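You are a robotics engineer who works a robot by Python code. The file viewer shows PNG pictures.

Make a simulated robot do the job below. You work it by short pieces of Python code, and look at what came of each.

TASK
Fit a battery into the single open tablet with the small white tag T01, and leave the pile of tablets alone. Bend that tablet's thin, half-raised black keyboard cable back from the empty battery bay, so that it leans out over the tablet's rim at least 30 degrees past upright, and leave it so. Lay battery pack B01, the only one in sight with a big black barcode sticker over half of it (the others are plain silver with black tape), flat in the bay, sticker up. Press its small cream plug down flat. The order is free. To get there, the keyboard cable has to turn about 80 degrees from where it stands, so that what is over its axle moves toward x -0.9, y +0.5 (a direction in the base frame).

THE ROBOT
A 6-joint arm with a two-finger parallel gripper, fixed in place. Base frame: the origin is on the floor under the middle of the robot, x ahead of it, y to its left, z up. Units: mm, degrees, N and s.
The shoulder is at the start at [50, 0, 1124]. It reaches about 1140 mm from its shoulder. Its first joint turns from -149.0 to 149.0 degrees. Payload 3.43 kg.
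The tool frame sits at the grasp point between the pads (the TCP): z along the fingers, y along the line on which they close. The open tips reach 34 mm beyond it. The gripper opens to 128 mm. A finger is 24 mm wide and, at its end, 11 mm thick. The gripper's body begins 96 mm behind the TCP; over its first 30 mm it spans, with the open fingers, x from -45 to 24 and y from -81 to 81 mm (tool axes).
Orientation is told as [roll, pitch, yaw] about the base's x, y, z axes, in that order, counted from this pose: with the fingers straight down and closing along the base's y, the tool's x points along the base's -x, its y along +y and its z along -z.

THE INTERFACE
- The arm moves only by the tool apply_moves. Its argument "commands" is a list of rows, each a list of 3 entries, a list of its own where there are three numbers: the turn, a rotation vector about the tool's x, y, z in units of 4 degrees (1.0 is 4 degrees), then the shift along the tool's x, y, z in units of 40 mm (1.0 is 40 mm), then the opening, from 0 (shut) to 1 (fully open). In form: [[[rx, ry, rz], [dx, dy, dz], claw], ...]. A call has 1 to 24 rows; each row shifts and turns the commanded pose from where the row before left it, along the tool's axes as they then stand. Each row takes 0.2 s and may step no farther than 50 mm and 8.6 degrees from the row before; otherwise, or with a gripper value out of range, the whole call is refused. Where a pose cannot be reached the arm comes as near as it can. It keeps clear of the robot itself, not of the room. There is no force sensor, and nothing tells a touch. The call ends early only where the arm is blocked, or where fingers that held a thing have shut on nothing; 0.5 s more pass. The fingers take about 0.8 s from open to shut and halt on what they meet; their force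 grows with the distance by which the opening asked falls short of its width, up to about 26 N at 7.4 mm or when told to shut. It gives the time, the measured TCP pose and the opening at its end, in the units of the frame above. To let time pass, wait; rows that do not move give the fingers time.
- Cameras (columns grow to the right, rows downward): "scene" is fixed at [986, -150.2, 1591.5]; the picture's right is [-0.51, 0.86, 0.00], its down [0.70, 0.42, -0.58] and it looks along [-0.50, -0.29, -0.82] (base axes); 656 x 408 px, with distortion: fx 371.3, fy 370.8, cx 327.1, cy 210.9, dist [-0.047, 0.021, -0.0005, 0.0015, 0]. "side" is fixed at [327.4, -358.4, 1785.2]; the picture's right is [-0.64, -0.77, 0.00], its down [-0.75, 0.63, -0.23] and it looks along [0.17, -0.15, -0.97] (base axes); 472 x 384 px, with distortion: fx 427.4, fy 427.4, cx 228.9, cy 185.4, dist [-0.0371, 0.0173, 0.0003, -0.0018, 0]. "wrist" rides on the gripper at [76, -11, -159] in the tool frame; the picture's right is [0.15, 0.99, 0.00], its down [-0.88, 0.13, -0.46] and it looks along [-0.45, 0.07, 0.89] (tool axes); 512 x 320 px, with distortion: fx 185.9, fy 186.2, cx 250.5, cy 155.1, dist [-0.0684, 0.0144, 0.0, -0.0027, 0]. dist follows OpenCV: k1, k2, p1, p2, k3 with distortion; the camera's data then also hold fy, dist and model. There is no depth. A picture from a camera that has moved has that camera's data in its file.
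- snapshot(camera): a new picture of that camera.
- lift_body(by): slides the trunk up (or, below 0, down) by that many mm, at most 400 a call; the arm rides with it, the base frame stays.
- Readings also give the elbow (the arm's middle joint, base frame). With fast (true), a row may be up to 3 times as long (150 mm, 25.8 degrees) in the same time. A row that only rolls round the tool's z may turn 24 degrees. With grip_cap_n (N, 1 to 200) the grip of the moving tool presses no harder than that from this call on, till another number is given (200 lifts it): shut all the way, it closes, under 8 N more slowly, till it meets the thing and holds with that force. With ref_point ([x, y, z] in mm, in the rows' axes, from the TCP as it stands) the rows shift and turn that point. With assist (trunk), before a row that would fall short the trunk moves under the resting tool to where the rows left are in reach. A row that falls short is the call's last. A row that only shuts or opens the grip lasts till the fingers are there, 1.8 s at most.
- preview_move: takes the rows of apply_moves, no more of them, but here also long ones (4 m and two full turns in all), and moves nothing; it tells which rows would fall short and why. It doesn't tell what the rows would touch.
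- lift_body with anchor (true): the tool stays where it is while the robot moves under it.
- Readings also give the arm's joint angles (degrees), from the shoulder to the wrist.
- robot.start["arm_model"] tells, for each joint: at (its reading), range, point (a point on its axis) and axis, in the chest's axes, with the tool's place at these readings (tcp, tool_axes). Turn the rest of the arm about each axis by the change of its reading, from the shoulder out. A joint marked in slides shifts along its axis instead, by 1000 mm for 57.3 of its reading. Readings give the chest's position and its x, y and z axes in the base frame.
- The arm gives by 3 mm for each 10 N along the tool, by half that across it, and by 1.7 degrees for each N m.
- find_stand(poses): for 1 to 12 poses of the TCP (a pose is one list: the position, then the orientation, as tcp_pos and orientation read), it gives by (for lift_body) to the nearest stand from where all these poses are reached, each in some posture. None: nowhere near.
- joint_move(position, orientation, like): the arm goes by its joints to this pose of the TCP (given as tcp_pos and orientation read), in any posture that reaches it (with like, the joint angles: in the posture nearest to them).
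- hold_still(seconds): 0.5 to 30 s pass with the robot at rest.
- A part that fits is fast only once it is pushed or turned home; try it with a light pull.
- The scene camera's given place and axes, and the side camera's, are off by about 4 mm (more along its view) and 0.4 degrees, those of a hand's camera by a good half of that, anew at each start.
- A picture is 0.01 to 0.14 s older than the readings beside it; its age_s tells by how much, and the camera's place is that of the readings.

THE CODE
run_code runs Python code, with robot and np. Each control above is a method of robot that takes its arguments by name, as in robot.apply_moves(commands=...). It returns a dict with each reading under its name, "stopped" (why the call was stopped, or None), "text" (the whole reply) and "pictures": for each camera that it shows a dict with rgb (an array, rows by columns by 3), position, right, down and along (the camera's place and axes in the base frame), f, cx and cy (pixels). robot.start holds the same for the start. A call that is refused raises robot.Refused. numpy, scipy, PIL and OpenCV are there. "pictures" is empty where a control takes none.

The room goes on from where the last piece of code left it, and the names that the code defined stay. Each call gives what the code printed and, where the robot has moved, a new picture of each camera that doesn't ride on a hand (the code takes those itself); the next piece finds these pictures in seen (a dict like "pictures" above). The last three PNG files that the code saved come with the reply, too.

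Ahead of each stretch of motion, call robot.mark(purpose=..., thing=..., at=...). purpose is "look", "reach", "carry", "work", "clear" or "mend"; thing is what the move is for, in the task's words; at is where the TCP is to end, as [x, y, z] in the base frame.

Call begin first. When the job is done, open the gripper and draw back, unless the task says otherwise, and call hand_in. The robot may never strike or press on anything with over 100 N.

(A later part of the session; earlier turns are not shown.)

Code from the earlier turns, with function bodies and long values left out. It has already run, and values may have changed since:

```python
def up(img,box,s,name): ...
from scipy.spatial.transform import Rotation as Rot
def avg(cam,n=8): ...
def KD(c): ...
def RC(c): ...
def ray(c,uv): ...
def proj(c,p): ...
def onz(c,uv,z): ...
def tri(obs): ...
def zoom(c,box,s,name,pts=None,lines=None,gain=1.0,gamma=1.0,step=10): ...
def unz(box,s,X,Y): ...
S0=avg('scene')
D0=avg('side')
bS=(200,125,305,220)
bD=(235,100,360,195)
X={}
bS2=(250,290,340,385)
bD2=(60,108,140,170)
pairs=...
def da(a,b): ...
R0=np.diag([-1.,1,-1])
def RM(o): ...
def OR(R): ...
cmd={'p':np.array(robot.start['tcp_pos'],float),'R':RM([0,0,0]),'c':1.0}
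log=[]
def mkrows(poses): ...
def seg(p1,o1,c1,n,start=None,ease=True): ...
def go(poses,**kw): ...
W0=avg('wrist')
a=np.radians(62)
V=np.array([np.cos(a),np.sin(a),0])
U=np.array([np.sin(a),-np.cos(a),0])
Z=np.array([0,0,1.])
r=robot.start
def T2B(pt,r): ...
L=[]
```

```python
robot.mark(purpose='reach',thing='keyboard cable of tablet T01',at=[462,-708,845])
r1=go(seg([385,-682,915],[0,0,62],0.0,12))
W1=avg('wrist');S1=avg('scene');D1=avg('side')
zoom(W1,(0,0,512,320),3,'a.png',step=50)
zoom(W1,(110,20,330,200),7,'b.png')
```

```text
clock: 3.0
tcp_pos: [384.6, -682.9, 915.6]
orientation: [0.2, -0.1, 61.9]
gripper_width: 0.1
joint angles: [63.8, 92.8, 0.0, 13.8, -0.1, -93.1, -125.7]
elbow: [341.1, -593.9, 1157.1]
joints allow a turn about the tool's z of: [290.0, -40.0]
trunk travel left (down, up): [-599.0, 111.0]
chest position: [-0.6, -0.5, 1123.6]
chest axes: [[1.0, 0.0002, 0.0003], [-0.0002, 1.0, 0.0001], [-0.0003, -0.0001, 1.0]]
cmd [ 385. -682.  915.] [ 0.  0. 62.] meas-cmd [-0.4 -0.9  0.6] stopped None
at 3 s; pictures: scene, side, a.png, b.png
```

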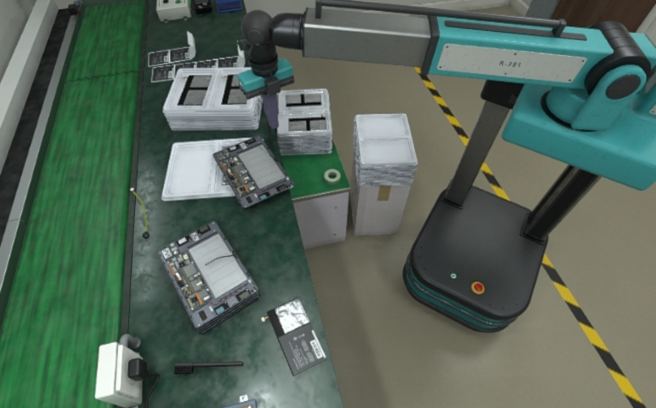

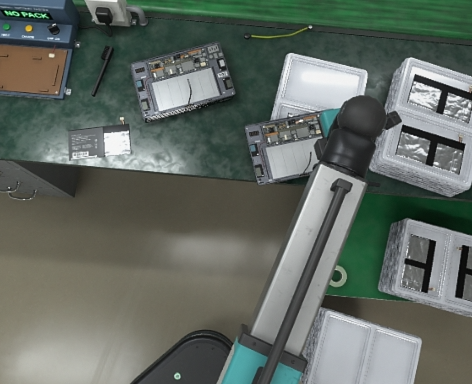

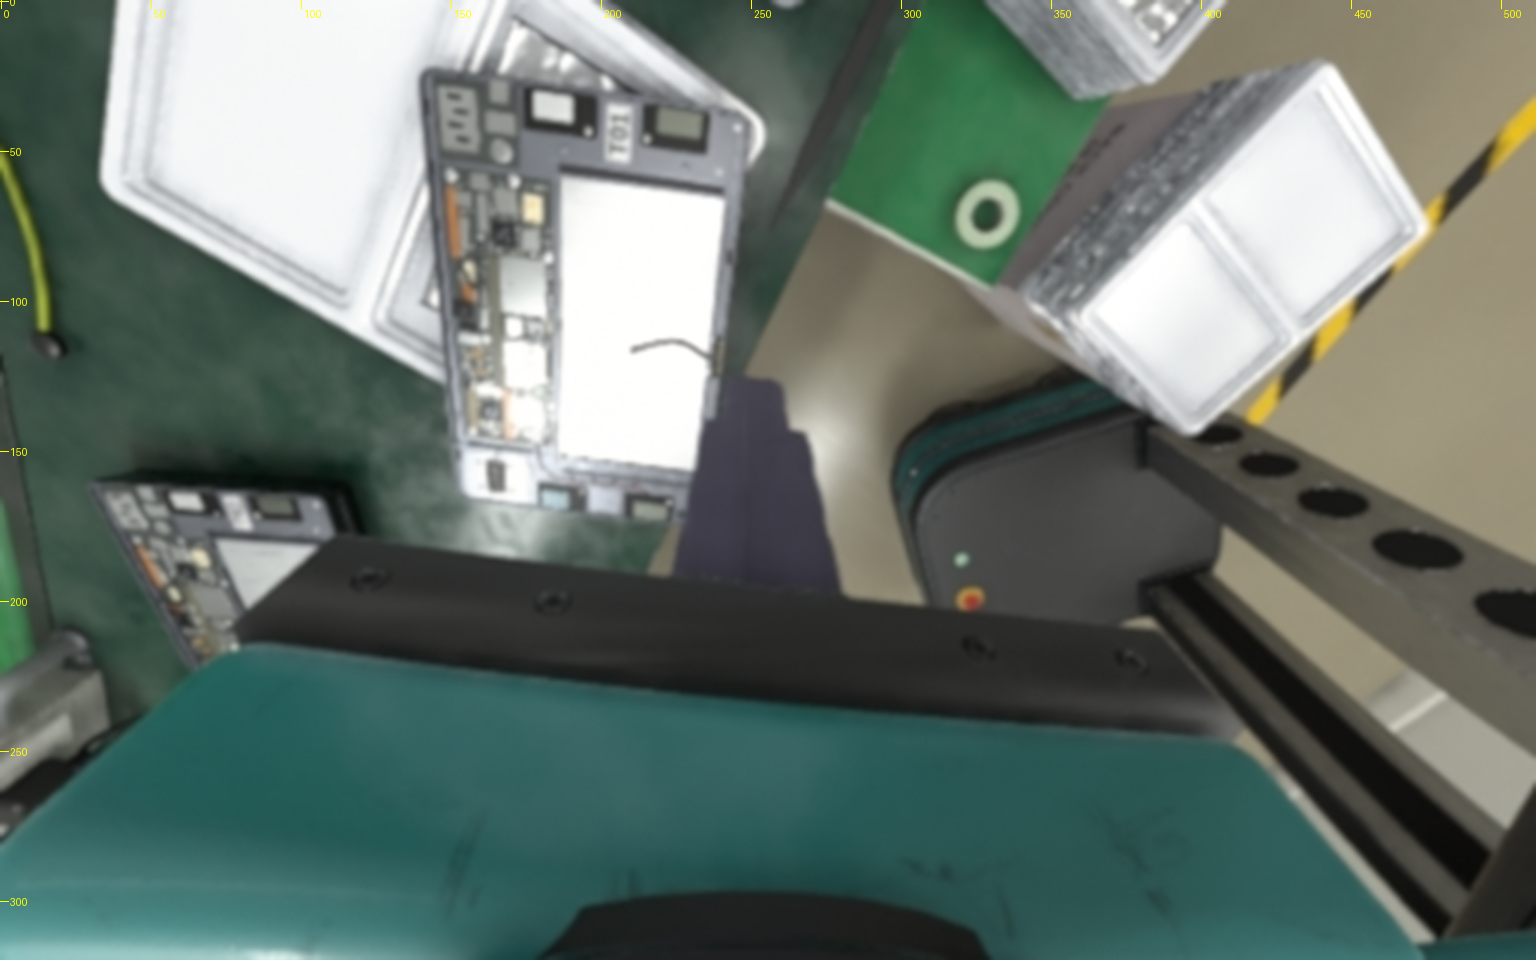

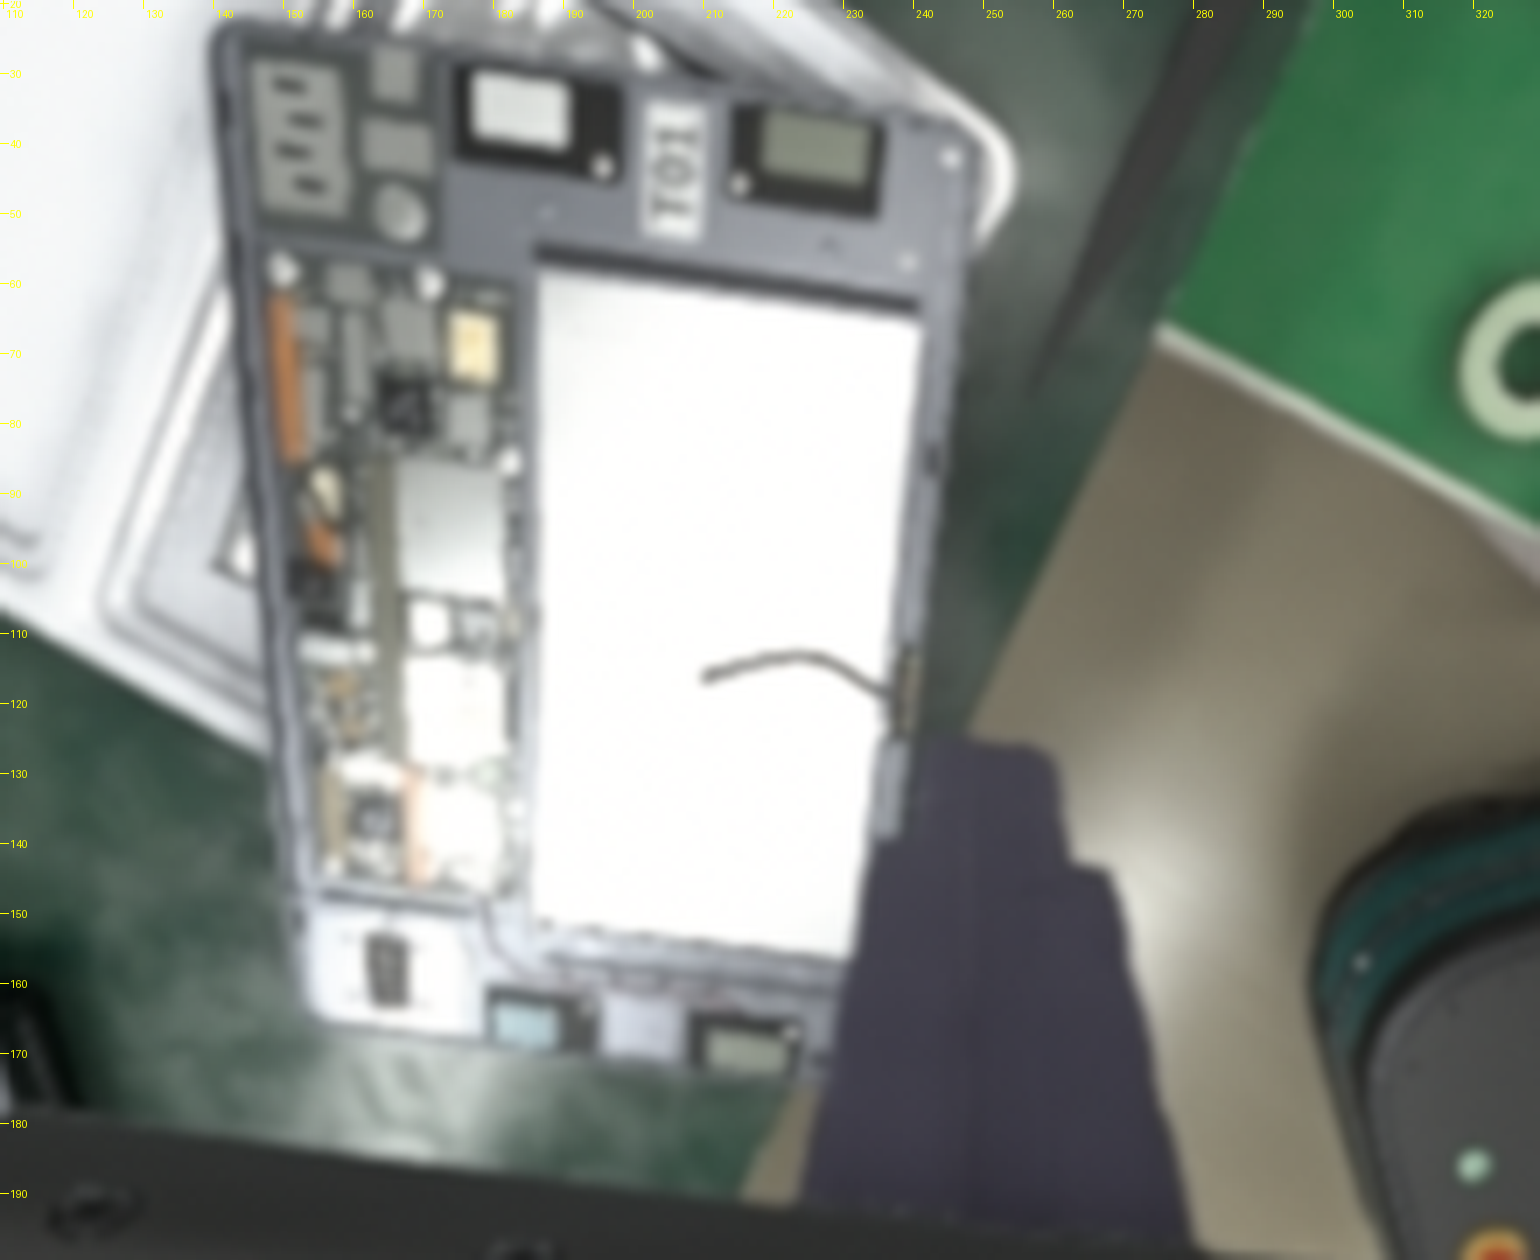

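```python
bW=(110,20,330,200)
OBS={}
pS={'bay_socketcorner':((385,297),(912,360),(541,272)),'bay_hingeT':((622,196),(1000,662),(920,322)),'bay_hingeL':((853,521),(385,790),None),'bay_boardL':((598,638),(308,482),(534,920)),
'socket':((354,340),(834,316),(474,346)),'tag':((433,208),(1032,441),(673,171)),'blue':((634,717),(180,480),(526,1023)),'cabletip':((592,226),(759,520),(704,679)),'cablebase':((752,340),(695,750),(906,694)),
'white':((328,232),(1026,318),(520,110)),'darkrect':((491,750),(189,335),(388,970)),'spk':((820,628),(235,715),(746,1050)),'spk2':((510,163),(1090,545),(816,147))}
for k,(a,b,c) in pS.items():
    ob=[(S0,unz(bS,10,*a)),(D0,unz(bD,10,*b))]+([(W1,unz(bW,7,*c))] if c else [])
    OBS[k]={'S':ob[0][1],'D':ob[1][1]}
    if c: OBS[k]['W1']=ob[2][1]
    p,e=tri(ob);X[k]=p;print(k,p.round(1),e, tri(ob[1:])[0].round(1) if c else '', tri(ob[::2])[0].round(1) if c else '')
d=X['cabletip']-X['cablebase'];print(d@U,d@V,d[2])
# cable curve
cw=[(704,679),(750,666),(800,656),(840,667),(885,695)]
cd=np.array([(759,520),(757,570),(750,620),(735,660),(705,695),(690,730),(686,750)],float)
cdd=np.concatenate([np.linspace(cd[i],cd[i+1],20) for i in range(len(cd)-1)])
for c in cw:
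    rs=[tri([(W1,unz(bW,7,*c)),(D0,unz(bD,10,*b))]) for b in cdd]
    i=np.argmin([r[1][0] for r in rs]);d=rs[i][0]-X['cablebase'];print(np.round([d@U,d@V,d[2]],1),rs[i][1],proj(S0,rs[i][0]))
zoom(S0,(245,130,290,170),24,'a.png',gamma=.7,step=5)
```

```text
bay_socketcorner [ 446.7 -785.   769. ] [2.5, 5.6, 4.6] [ 453.8 -792.9  739.1] [ 444.  -787.8  768.3]
bay_hingeT [ 374.9 -748.3  768.2] [2.7, 5.8, 4.7] [ 377.1 -752.5  745. ] [ 372.  -751.3  767.1]
bay_hingeL [ 451.8 -604.   779.2] [1.6, 1.6]  
bay_boardL [ 521.3 -648.4  767. ] [3.9, 6.1, 4.5] [ 528.  -647.8  751.4] [ 518.5 -651.9  767.7]
socket [ 467.3 -777.6  771.8] [2.7, 6.5, 4.5] [ 475.1 -784.   742.7] [ 464.4 -780.8  771.5]
tag [ 411.7 -792.1  773.2] [2.0, 5.6, 4.5] [ 416.8 -801.3  739.4] [ 409.1 -795.2  772.3]
blue [ 540.  -622.3  768.4] [4.1, 6.4, 4.3] [ 546.7 -621.3  754.6] [ 536.1 -625.4  768.1]
cabletip [ 433.9 -704.7  827.8] [2.9, 4.9, 3.6] [ 437.8 -705.8  813.8] [ 431.2 -707.   827.9]
cablebase [ 407.  -674.1  771.4] [3.2, 5.9, 3.9] [ 409.8 -673.9  755.5] [ 404.4 -677.1  771.7]
white [ 436.1 -813.1  773.6] [1.8, 5.6, 4.3] [ 443.4 -824.6  737.1] [ 433.6 -816.2  772.6]
darkrect [ 568.4 -649.8  767.3] [3.8, 6.2, 4.0] [ 575.6 -649.2  753.1] [ 564.7 -652.9  767.2]
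spk [ 486.4 -594.3  768. ] [4.0, 6.4, 4.0] [ 491.  -591.8  754.8] [ 483.1 -597.8  768.3]
spk2 [ 382.6 -785.7  771. ] [2.4, 5.8, 5.1] [ 385.9 -794.7  736.8] [ 379.9 -789.   769.7]
38.07012741766228 -14.402095517354585 56.42122937525994
[ 41.  -13.1  39.8] [0.0, 0.0] [[258.41223986 152.77539461]]
[ 33.8 -13.2  26.2] [0.0, 0.0] [[261.33411941 155.06091809]]
[ 25.2 -11.6   7.3] [0.0, 0.0] [[265.08383837 158.70660378]]
[ 17.5  -3.8 -15.8] [0.1, 0.1] [[269.51487477 164.60816727]]
[  5.9   3.2 -20.9] [0.1, 0.1] [[274.20748802 165.69906971]]
at 3 s; pictures: a.png
```

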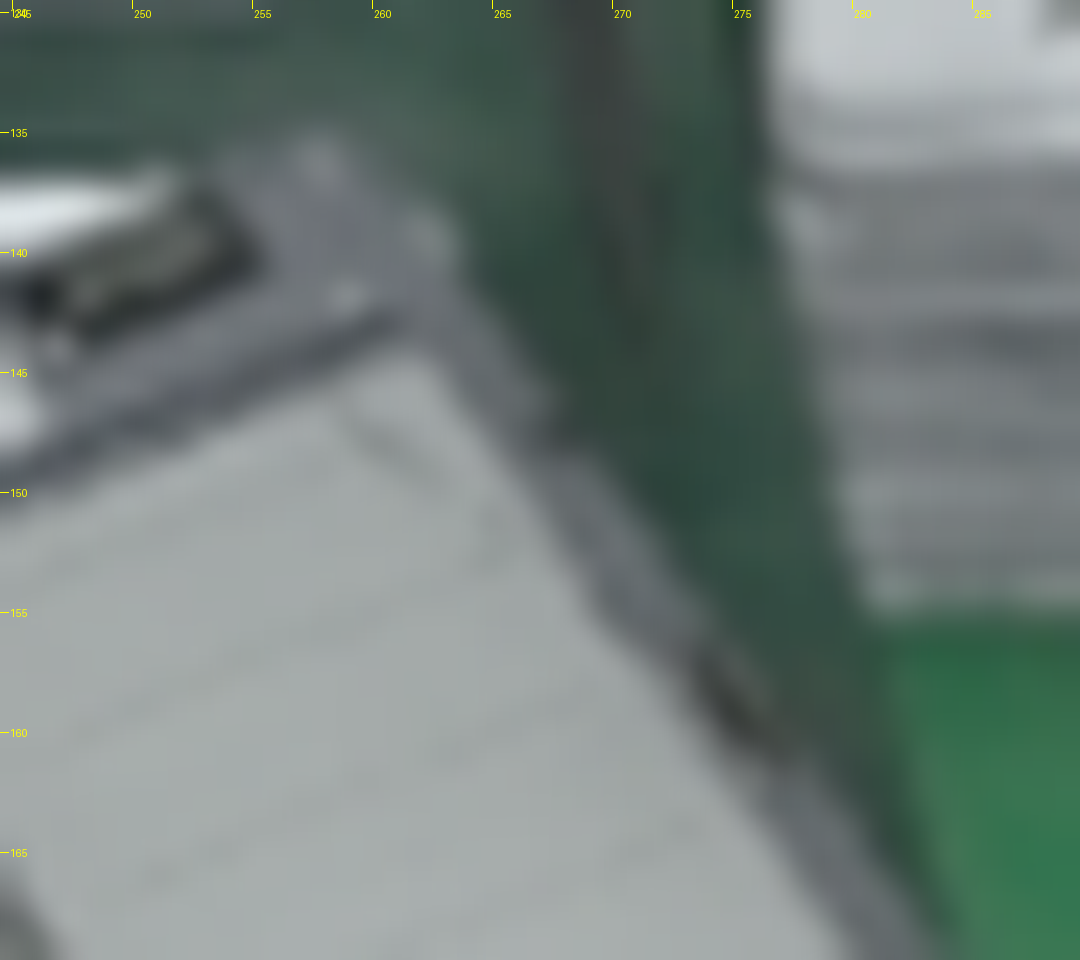

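```python
robot.mark(purpose='reach',thing='keyboard cable of tablet T01',at=[458,-713,888])
r2=go(seg([458,-713,888],[0,0,62],0.0,5))
W2=avg('wrist');S2=avg('scene');D2=avg('side')
bW2=(140,0,360,180)
zoom(W2,bW2,7,'b.png')
zoom(S2,(200,100,305,220),9,'a.png')
for W,r in((W0,robot.start),(W1,r1),(W2,r2)):
    R=RM(r['orientation']);print(R.T@(W['position']-r['tcp_pos']),(RC(W)@R).round(4))
```

```text
clock: 4.3
tcp_pos: [459.4, -712.3, 888.0]
orientation: [0.3, -0.1, 61.8]
gripper_width: 0.1
joint angles: [60.1, 90.7, 0.0, 17.4, -0.1, -91.0, -122.0]
elbow: [410.5, -623.4, 1131.2]
joints allow a turn about the tool's z of: [290.0, -50.0]
trunk travel left (down, up): [-599.0, 111.0]
chest position: [-0.5, -0.4, 1123.6]
chest axes: [[1.0, 0.0002, 0.0001], [-0.0002, 1.0, 0.0], [-0.0001, 0.0, 1.0]]
cmd [ 458. -713.  888.] [ 0.  0. 62.] meas-cmd [1.4 0.7 0. ] stopped None
[  77.37913511  -10.2        -159.86519149] [[ 1.458e-01  9.893e-01 -7.000e-04]
 [-8.797e-01  1.293e-01 -4.577e-01]
 [-4.527e-01  6.730e-02  8.891e-01]]
[  75.21770661  -10.28176187 -158.86837944] [[ 1.480e-01  9.890e-01 -5.000e-04]
 [-8.798e-01  1.315e-01 -4.568e-01]
 [-4.517e-01  6.800e-02  8.896e-01]]
[  75.27973111  -10.40488582 -159.28829346] [[ 1.468e-01  9.892e-01  2.000e-04]
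 [-8.803e-01  1.307e-01 -4.561e-01]
 [-4.511e-01  6.680e-02  8.899e-01]]
at 4 s; pictures: scene, side, b.png, a.png
```

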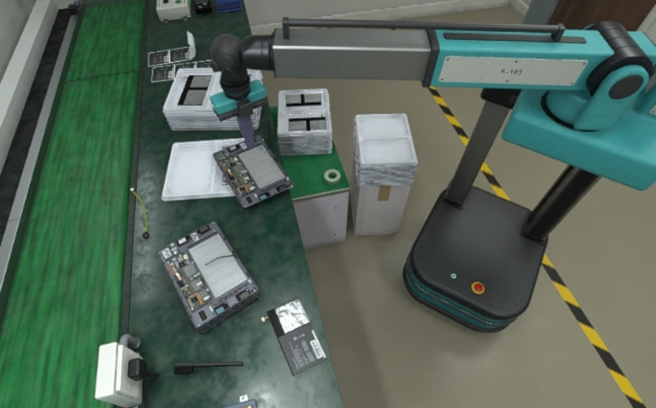

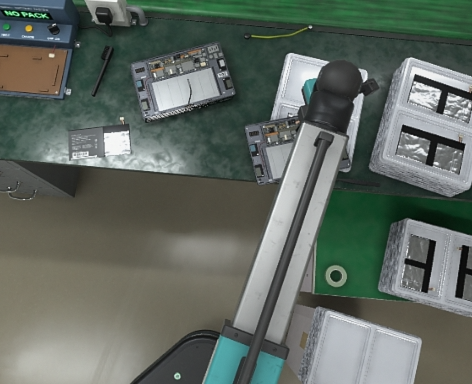

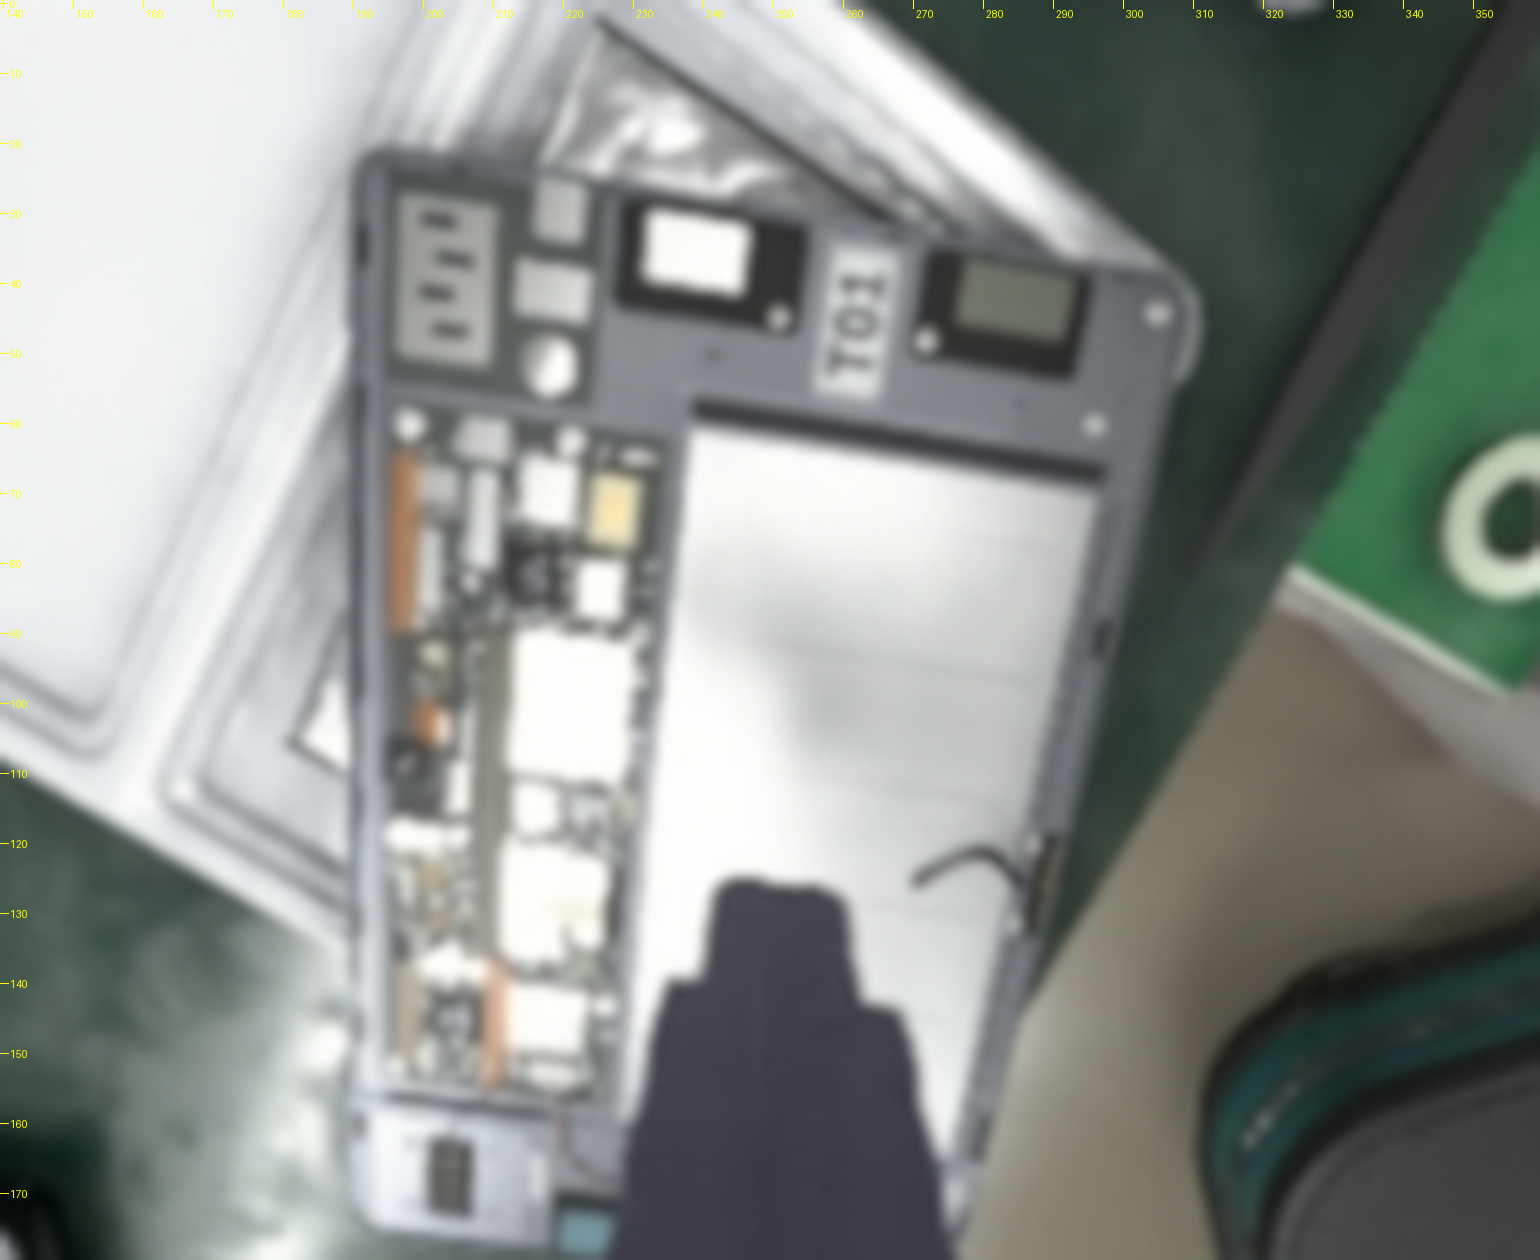

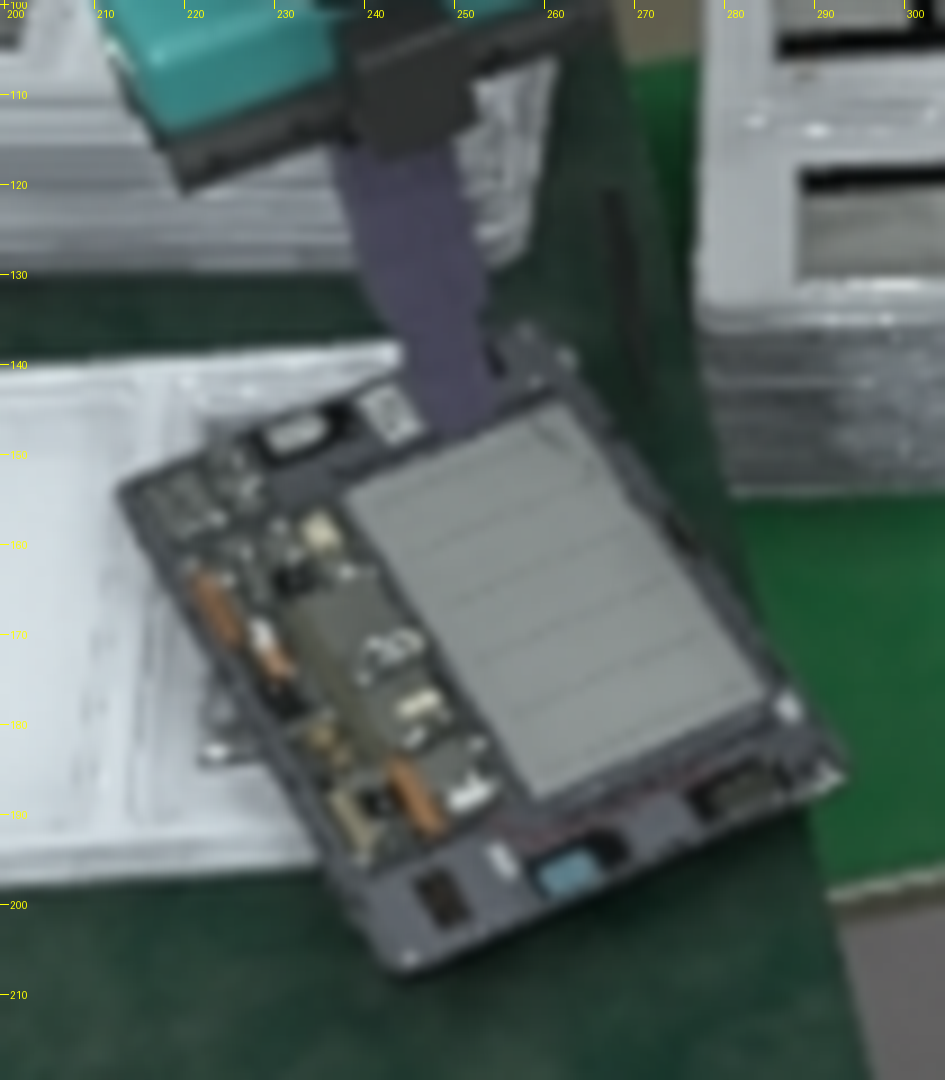

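```python
from scipy.optimize import least_squares
CAM={'S':S0,'D':D0,'W0':W0,'W1':W1,'W2':W2}
RD={'W0':robot.start,'W1':r1,'W2':r2}
def add(view,box,s,d):
    for k,v in d.items(): OBS.setdefault(k,{})[view]=unz(box,s,*v)
add('W2',bW2,7,{'bay_socketcorner':(692,430),'bay_hingeT':(1101,491),'socket':(615,511),'tag':(856,322),'blue':(587,1228),'cabletip':(914,884),'cablebase':(1040,885),'white':(696,254),'darkrect':(450,1178),'spk2':(1015,300),
 's1':(779,317),'s2':(927,341),'s3':(1157,314),'s4':(1094,425),'s5':(409,424),'sl1':(438,220),'sl2':(454,259),'sl3':(436,293),'sl4':(450,330),'tape':(1517,519),'cart':(1290,570)})
add('W1',bW,7,{'s1':(602,166),'s2':(740,184),'s3':(951,157),'s4':(908,262),'s5':(283,269),'sl1':(289,85),'sl2':(305,120),'sl3':(293,151),'sl4':(310,185),'cart':(1160,330)})
add('W1',(0,0),3,{'tape':(987,215),'knob':(48,344)})
add('W0',(100,90),5,{'tape':(674,37),'cart':(466,297),'cart2':(792,56)})
add('S',(140,120),4,{'tape':(769,223),'knob':(23,460)})
add('D',(0,0),3,{'tape':(1008,828),'knob':(742,107),'cart':(951,566),'cart2':(941,880)})
del OBS['cart']['W0']
# tool-fixed points seen by wrist camera
TOOLOBS=[([12,-64,34],unz((150,100),7,303,124)),([-12,-64,34],unz((150,100),7,300,262)),([12,64,34],unz((150,100),7,1111,241)),([-12,64,34],unz((150,100),7,1077,367))]
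FIXOBS=[]  # (cam, reading key, tool point, uv)
MP=np.array([76,-10.5,-159.3]);MR=np.mean([RC(CAM[k])@RM(RD[k]['orientation']) for k in RD],0);u_,s_,v_=np.linalg.svd(MR);MR=u_@v_
def mk(c,p,R):
    d=dict(c);d['position']=p;d['right'],d['down'],d['along']=R;return d
def pj(c,p,R,Xs):
    q=(Xs-p)@R.T;x=q[:,0]/q[:,2];y=q[:,1]/q[:,2];k1,k2,p1,p2,k3=c['dist'];r2=x*x+y*y;f=1+k1*r2+k2*r2*r2
    return np.c_[c['f']*(x*f+2*p1*x*y+p2*(r2+2*x*x))+c['cx'],c['fy']*(y*f+p1*(r2+2*y*y)+2*p2*x*y)+c['cy']]
E=lambda v:Rot.from_rotvec(np.radians(v)).as_matrix()
SIG={};EXTRA=[]
def BA(verbose=True):
    global CC,XX,TP,MOUNT,SD
    wv=[k for k in CAM if k[0]=='W'];names=[k for k in OBS if len(OBS[k])>=2]
    x0=np.concatenate([np.zeros(18+6*len(wv))]+[tri([(CAM[v],uv) for v,uv in OBS[k].items()])[0] for k in names])
    nb=18+6*len(wv)
    base={}
    for k in wv:
        Rt=RC(CAM[k]).T@MR;pt=CAM[k]['position']-Rt@MP
        Rr=RM(RD[k]['orientation']);Rt=Rot.from_matrix([Rt,Rr]).mean().as_matrix()
        base[k]=((pt+np.array(RD[k]['tcp_pos']))/2,Rt)
    RS,RDd=RC(CAM['S']),RC(CAM['D'])
    idx={v:[i for i,k in enumerate(names) if v in OBS[k]] for v in CAM}
    uvs={v:np.array([OBS[names[i]][v] for i in idx[v]]) for v in CAM}
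    sg={v:np.array([SIG.get(names[i],0.35) for i in idx[v]])[:,None] for v in CAM}
    def cams(x):
        C={'S':(CAM['S']['position']+x[0:3],E(x[3:6])@RS),'D':(CAM['D']['position']+x[6:9],E(x[9:12])@RDd)}
        mp=MP+x[12:15];mr=E(x[15:18])@MR;T={}
        for i,k in enumerate(wv):
            y=x[18+6*i:24+6*i];pt=base[k][0]+y[:3];Rt=E(y[3:])@base[k][1];T[k]=(pt,Rt);C[k]=(pt+Rt@mp,mr@Rt.T)
        return C,T,(mp,mr)
    pri=np.array([5]*3+[.35]*3+[5]*3+[.35]*3+[2]*3+[.22]*3+([.45]*3+[.07]*3)*len(wv))
    def f(x):
        C,T,(mp,mr)=cams(x);Xs=x[nb:].reshape(-1,3);r=[x[:nb]/pri]
        for v in CAM:
            if idx[v]:
                e=((pj(CAM[v],*C[v],Xs[idx[v]])-uvs[v])/sg[v]).ravel();r.append(np.sign(e)*np.sqrt(8*(np.sqrt(1+e*e/4)-1)))
        r.append(((pj(W0,mp,mr,np.array([t[0] for t in TOOLOBS],float))-np.array([t[1] for t in TOOLOBS]))/0.6).ravel())
        for v,k,tp,uv in FIXOBS: r.append((pj(CAM[v],*C[v],(T[k][0]+T[k][1]@np.array(tp,float))[None])[0]-uv)/0.6)
        dd=dict(zip(names,Xs))
        for g in EXTRA: r.append(np.atleast_1d(g(dd,T)))
        return np.concatenate(r)
    s=least_squares(f,x0,method='lm')
    C,T,MOUNT=cams(s.x);CC={v:mk(CAM[v],*C[v]) for v in CAM};TP=T;XX=dict(zip(names,s.x[nb:].reshape(-1,3)))
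    sd=np.sqrt(np.diag(np.linalg.inv(s.jac.T@s.jac)));SD=dict(zip(names,sd[nb:].reshape(-1,3)))
    print('cost',2*s.cost,len(s.fun)-len(s.x));print(s.x[:nb].reshape(-1,6).round(2))
    if verbose:
        for k in names: print(k,XX[k].round(1),SD[k].round(1),{v:round(float(np.linalg.norm(proj(CC[v],XX[k])[0]-uv)),1) for v,uv in OBS[k].items()})
SIG.update({'cart':1.5,'cart2':1.5,'knob':.8,'tape':.6,'cablebase':.8,'cabletip':.6})
BA()
d=XX['cabletip']-XX['cablebase'];print(d@U,d@V,d[2])
```

```text
cost 103.4603572326018 88
[[ 1.43  2.77 -0.61  0.12  0.16  0.22]
 [ 0.24 -1.3   0.31  0.07 -0.29  0.26]
 [-0.94 -0.5  -0.56  0.25  0.01  0.05]
 [ 0.04  0.04  0.    0.01 -0.01  0.  ]
 [ 0.3   0.49  0.01  0.03 -0.02 -0.02]
 [-0.35 -0.54 -0.02 -0.02  0.01  0.02]]
bay_socketcorner [ 448.6 -788.1  763.6] [0.7 0.7 2.2] {'S': 0.5, 'D': 0.2, 'W1': 0.0, 'W2': 0.3}
bay_hingeT [ 375.3 -750.6  763.7] [0.7 0.7 2.1] {'S': 0.2, 'D': 0.2, 'W1': 0.0, 'W2': 0.1}
bay_hingeL [ 449.2 -611.1  765.1] [1.  1.3 2.6] {'S': 0.1, 'D': 0.1}
bay_boardL [ 522.8 -649.5  765.2] [0.9 0.9 1.9] {'S': 0.2, 'D': 0.7, 'W1': 0.7}
socket [ 468.6 -779.7  767.2] [0.8 0.7 2.1] {'S': 0.4, 'D': 0.2, 'W1': 0.2, 'W2': 0.1}
tag [ 412.7 -795.2  767.4] [0.7 0.7 2.3] {'S': 0.1, 'D': 0.1, 'W1': 0.1, 'W2': 0.0}
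blue [ 541.5 -623.6  766.1] [0.9 1.  1.7] {'S': 0.5, 'D': 0.2, 'W1': 0.4, 'W2': 0.6}
cabletip [ 435.  -705.9  825.7] [0.7 0.8 2.1] {'S': 0.3, 'D': 0.5, 'W1': 0.2, 'W2': 0.2}
cablebase [ 408.1 -675.3  768.5] [1.  1.1 2.7] {'S': 0.3, 'D': 0.3, 'W1': 0.4, 'W2': 0.4}
white [ 437.2 -816.1  768.1] [0.7 0.8 2.3] {'S': 0.2, 'D': 0.1, 'W1': 0.1, 'W2': 0.2}
darkrect [ 569.3 -650.3  765.7] [1.  0.9 1.7] {'S': 0.2, 'D': 0.2, 'W1': 0.1, 'W2': 0.3}
spk [ 487.1 -594.9  766.6] [0.9 1.  1.8] {'S': 0.5, 'D': 0.1, 'W1': 0.2}
spk2 [ 383.  -789.1  765.2] [0.7 0.7 2.3] {'S': 0.2, 'D': 0.2, 'W1': 0.3, 'W2': 0.2}
s1 [ 426.1 -801.   767.9] [0.7 0.8 3.3] {'W2': 0.1, 'W1': 0.1}
s2 [ 400.8 -788.   767.2] [0.7 0.7 3.2] {'W2': 0.2, 'W1': 0.2}
s3 [ 357.7 -778.   766.5] [0.8 0.7 3.1] {'W2': 0.0, 'W1': 0.0}
s4 [ 373.4 -762.7  763.1] [0.7 0.7 3.2] {'W2': 0.0, 'W1': 0.0}
s5 [ 500.7 -808.4  765. ] [1.4 0.9 3.8] {'W2': 0.1, 'W1': 0.1}
sl1 [ 479.9 -837.5  767. ] [1.2 1.1 3.6] {'W2': 0.0, 'W1': 0.0}
sl2 [ 479.6 -830.5  768.3] [1.2 1.  3.6] {'W2': 0.0, 'W1': 0.0}
sl3 [ 485.3 -826.7  767.4] [1.2 1.  3.6] {'W2': 0.0, 'W1': 0.0}
sl4 [ 485.8 -820.2  766.3] [1.2 0.9 3.7] {'W2': 0.1, 'W1': 0.1}
tape [ 127.9 -639.   429. ] [1.8 1.6 4. ] {'W2': 0.1, 'W1': 0.3, 'W0': 0.4, 'S': 0.4, 'D': 0.3}
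cart [ 329.8 -718.3  729.9] [2.5 2.4 8.6] {'W2': 1.8, 'W1': 8.2, 'D': 17.8}
knob [ 797.9 -823.8  752.5] [2.2 1.7 2.7] {'W1': 0.4, 'S': 0.7, 'D': 0.3}
cart2 [ 131.9 -552.   408.6] [ 3.8  4.  19.6] {'W0': 0.1, 'D': 0.1}
38.06790880340214 -14.305789968015004 57.29145459274662
at 4 s; pictures: none, as the robot has not moved
```

```python
del OBS['cart']
BA(False)
H=XX['cablebase'].copy();print(H,XX['cabletip'],XX['bay_hingeT'])
def uvz(p): d=np.array(p)-H;return np.round([d@U,d@V,d[2]],1)
for W,box,cw in (('W1',bW,[(704,679),(750,666),(800,656),(840,667),(865,683),(885,695)]),('W2',bW2,[(914,884),(945,864),(978,851),(1000,862),(1020,888)])):
  for c in cw:
    rs=[tri([(CC[W],unz(box,7,*c)),(CC['D'],unz(bD,10,*b))]) for b in cdd]
    i=np.argmin([r[1][0] for r in rs]);print(W,uvz(rs[i][0]),rs[i][1],proj(CC['S'],rs[i][0]))
cs=np.array([(258.7,146.6),(262,149.3),(265,151.5),(274.5,158.5)]);css=np.concatenate([np.linspace(cs[i],cs[i+1],40) for i in range(len(cs)-1)])
for b in cd:
    rs=[tri([(CC['S'],c),(CC['D'],unz(bD,10,*b))]) for c in css]
    i=np.argmin([r[1][0] for r in rs]);print('SD',uvz(rs[i][0]),rs[i][1],(proj(CC['W1'],rs[i][0])-bW[:2]+.5)*7,(proj(CC['W2'],rs[i][0])-bW2[:2]+.5)*7)
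print('tcp',uvz(TP['W2'][0]))
```

```text
cost 43.44058002885425 85
[[ 1.43  2.75 -0.67  0.12  0.16  0.23]
 [ 0.26 -1.24 -0.01  0.06 -0.29  0.24]
 [-0.93 -0.52 -0.57  0.25  0.01  0.05]
 [ 0.04  0.04  0.    0.01 -0.01  0.  ]
 [ 0.28  0.49  0.02  0.03 -0.02 -0.01]
 [-0.33 -0.54 -0.02 -0.02  0.01  0.02]]
[ 408.12756804 -675.29328149  768.30832336] [ 435.03531903 -705.80502413  825.59222221] [ 375.25339284 -750.54880645  763.53201914]
W1 [ 37.4 -14.9  58.9] [0.1, 0.1] [[258.6768132  146.24061909]]
W1 [ 30.5 -15.1  46.8] [0.0, 0.0] [[261.4284472  148.27571138]]
W1 [ 22.3 -14.4  32. ] [0.1, 0.1] [[264.78524639 150.94188802]]
W1 [14.3 -9.8 20.1] [0.0, 0.0] [[268.42643033 153.69017661]]
W1 [ 9.1 -3.3  7.8] [0.1, 0.1] [[271.48912228 157.27167373]]
W1 [4.2 0.1 3.9] [0.0, 0.0] [[273.60722706 158.2429055 ]]
W2 [ 38.2 -14.8  59. ] [0.4, 0.4] [[258.44008767 146.30735206]]
W2 [ 31.6 -15.4  47.1] [0.1, 0.1] [[261.02194946 148.26888816]]
W2 [ 23.  -14.6  32.2] [0.1, 0.1] [[264.54009445 150.93922284]]
W2 [ 16.8 -11.4  26.5] [0.0, 0.0] [[267.13574192 152.16954674]]
W2 [12.8 -8.2 31.6] [0.0, 0.0] [[268.61782982 151.11913341]]
SD [ 37.9 -15.1  57.6] [0.4, 0.4] [[703.50205423 675.73785951]] [[916.92475114 879.19344911]]
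SD [ 30.2 -15.7  43.2] [0.1, 0.1] [[754.59303309 658.64590476]] [[949.8763302  857.44063004]]
SD [ 21.9 -14.6  29.2] [0.0, 0.0] [[802.92601943 652.15414784]] [[980.90192066 847.61769058]]
SD [ 15.3 -11.   19.6] [0.2, 0.2] [[836.36351681 660.6217441 ]] [[1001.68896149  854.82250908]]
SD [ 9.6 -3.1 13.7] [0.1, 0.1] [[860.40918729 690.63662466]] [[1015.16146619  885.56630784]]
SD [3.6 0.6 5.2] [0.1, 0.1] [[886.62243614 699.25639375]] [[1031.0591687   893.14378889]]
SD [0.7 1.1 1.2] [1.3, 1.3] [[899.5389323  698.05488544]] [[1039.95656464  891.17180608]]
tcp [ 62.6  -8.9 119.6]
at 4 s; pictures: none, as the robot has not moved
```

```python
def HP(u,v,h): return H+U*u+V*v+Z*(h+34)
Rc=RM([0,0,62])
robot.mark(purpose='reach',thing='keyboard cable of tablet T01',at=HP(57,-11,42).round(1).tolist())
r3=go(seg(HP(57,-11,42),[0,0,62],0,4))
W3=avg('wrist');S3=avg('scene');CAM['W3']=W3;RD['W3']=r3
bW3=(150,0,370,180)
zoom(W3,bW3,7,'b.png')
zoom(S3,(200,100,305,220),9,'a.png')
```

```text
clock: 5.5
tcp_pos: [454.0, -711.3, 843.7]
orientation: [0.3, -0.1, 62.0]
gripper_width: 0.1
joint angles: [60.4, 87.7, 0.0, 17.1, 0.0, -87.9, -122.3]
elbow: [402.6, -622.3, 1092.1]
joints allow a turn about the tool's z of: [290.0, -50.0]
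trunk travel left (down, up): [-599.0, 111.0]
chest position: [-0.4, -0.4, 1123.6]
chest axes: [[1.0, 0.0002, 0.0001], [-0.0002, 1.0, 0.0], [-0.0001, 0.0, 1.0]]
cmd [ 453.3 -711.8  844.3] [ 0.  0. 62.] meas-cmd [ 0.7  0.5 -0.6] stopped None
at 6 s; pictures: scene, side, b.png, a.png
```

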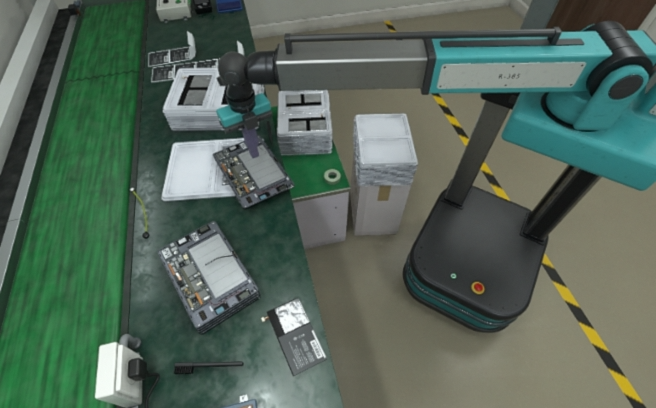

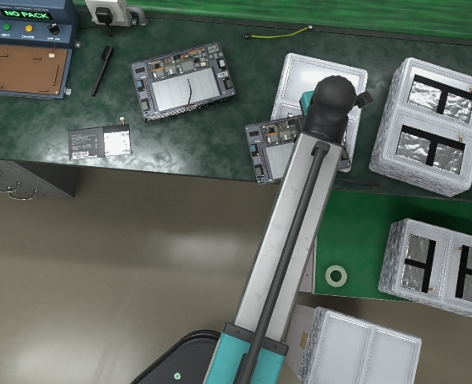

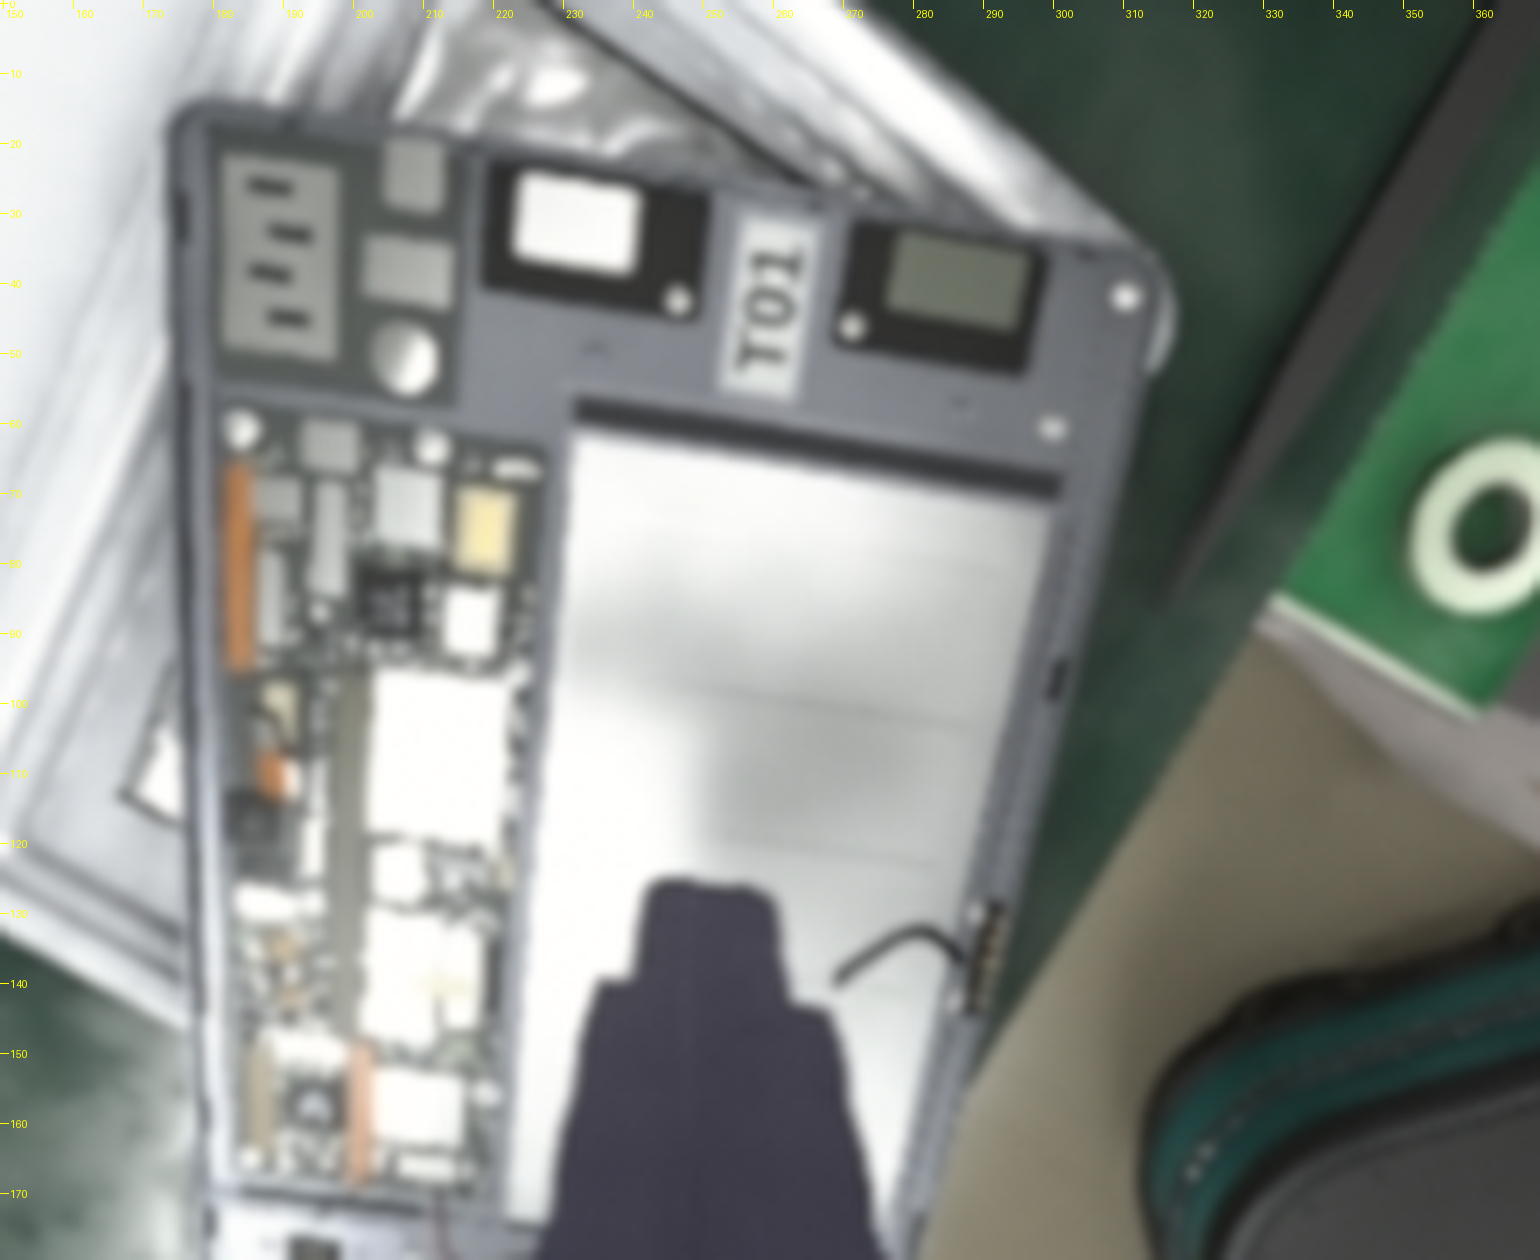

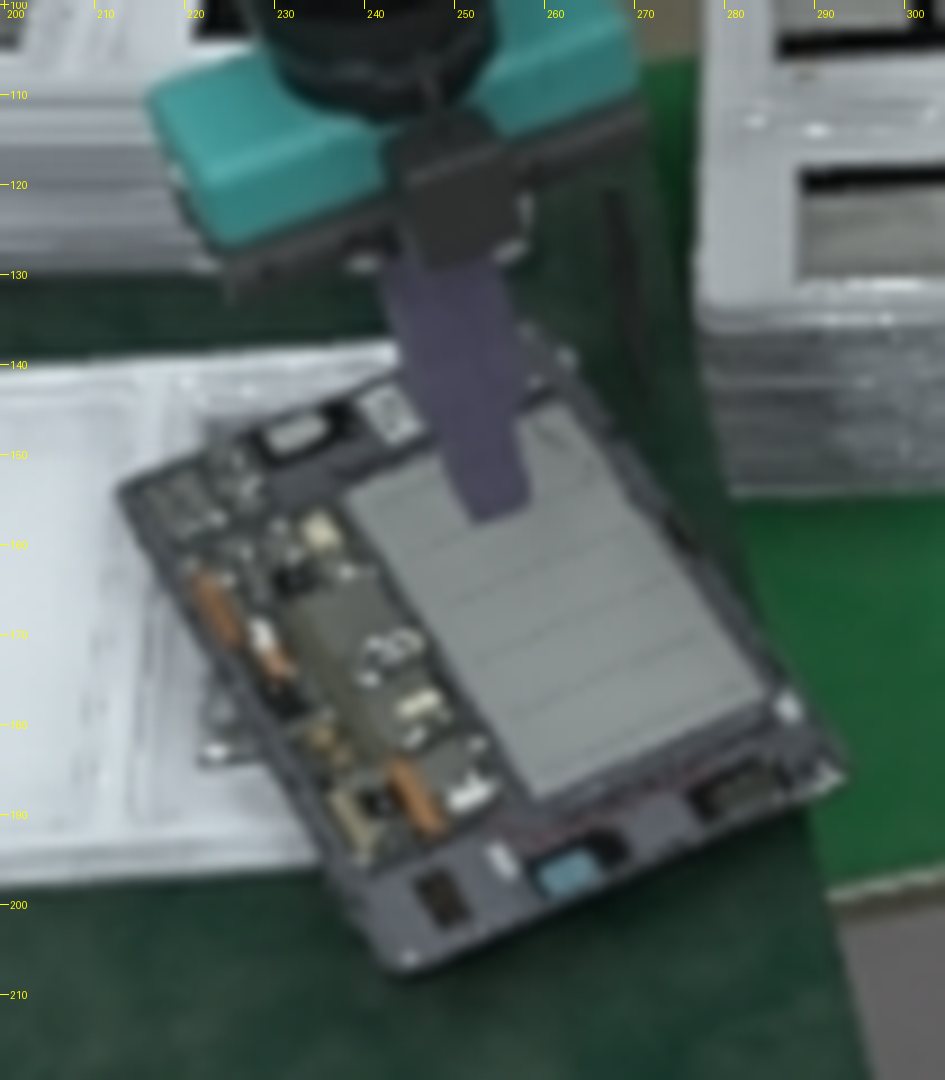

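```python
add('W3',bW3,7,{'bay_socketcorner':(573,432),'bay_hingeT':(1054,511),'socket':(486,529),'tag':(769,306),'cabletip':(836,984),'cablebase':(984,959),'white':(577,223),'spk2':(958,281),
 's1':(678,300),'s2':(852,327),'s3':(1126,296),'s4':(1053,428),'s5':(241,429),'sl1':(270,187),'sl2':(291,233),'sl3':(270,274),'sl4':(289,318),'tape':(1491,526)})
BA(False);print(uvz(XX['cabletip']),uvz(XX['cablebase']),XX['bay_hingeT'])
poses=[(HP(53,-11,42),Rc,0)]
for th in (33,26,19,12,5): poses.append((HP(69*np.sin(np.radians(th))+11,-11,69*np.cos(np.radians(th))-15.5),Rc,0))
for ph in (3,12,21,30,38,45,51,55): poses.append((HP(-53*np.sin(np.radians(ph))+10.5,-11,53*np.cos(np.radians(ph))),Rc,0))
assert abs(uvz(XX['cabletip'])[2]-57)<4
robot.mark(purpose='work',thing='keyboard cable of tablet T01',at=poses[-1][0].round(1).tolist())
r4=go(poses)
W4=avg('wrist');S4=avg('scene');D4=avg('side');CAM['W4']=W4;RD['W4']=r4
bW4=(90,0,310,190)
zoom(W4,bW4,7,'b.png')
zoom(S4,(200,100,320,220),9,'a.png')
```

```text
cost 55.06200645581075 121
[[ 1.75  2.93 -0.84  0.11  0.16  0.23]
 [ 0.5  -0.83  0.13  0.06 -0.31  0.24]
 [-0.94 -0.46 -0.59  0.24  0.02  0.03]
 [ 0.02  0.03  0.    0.01 -0.01  0.  ]
 [ 0.23  0.43 -0.05  0.03 -0.01 -0.01]
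 [-0.36 -0.63 -0.12 -0.02  0.02  0.02]
 [ 0.09  0.14  0.17  0.   -0.02 -0.01]]
[ 38.1 -14.3  57.2] [ 0.2 -0.1 -0.7] [ 375.45430174 -750.46893682  763.194816  ]
clock: 8.7
tcp_pos: [372.8, -669.9, 833.1]
orientation: [0.3, -0.1, 62.0]
gripper_width: 0.1
joint angles: [64.2, 86.6, 0.0, 13.0, 0.0, -86.8, -126.1]
elbow: [331.3, -579.7, 1083.8]
joints allow a turn about the tool's z of: [290.0, -40.0]
trunk travel left (down, up): [-599.0, 111.0]
chest position: [-0.5, -0.5, 1123.6]
chest axes: [[1.0, 0.0001, 0.0002], [-0.0001, 1.0, 0.0001], [-0.0002, -0.0001, 1.0]]
cmd [ 373.9 -669.6  832.7] [ 0.  0. 62.] meas-cmd [-1.1 -0.3  0.4] stopped None
at 9 s; pictures: scene, side, b.png, a.png
```

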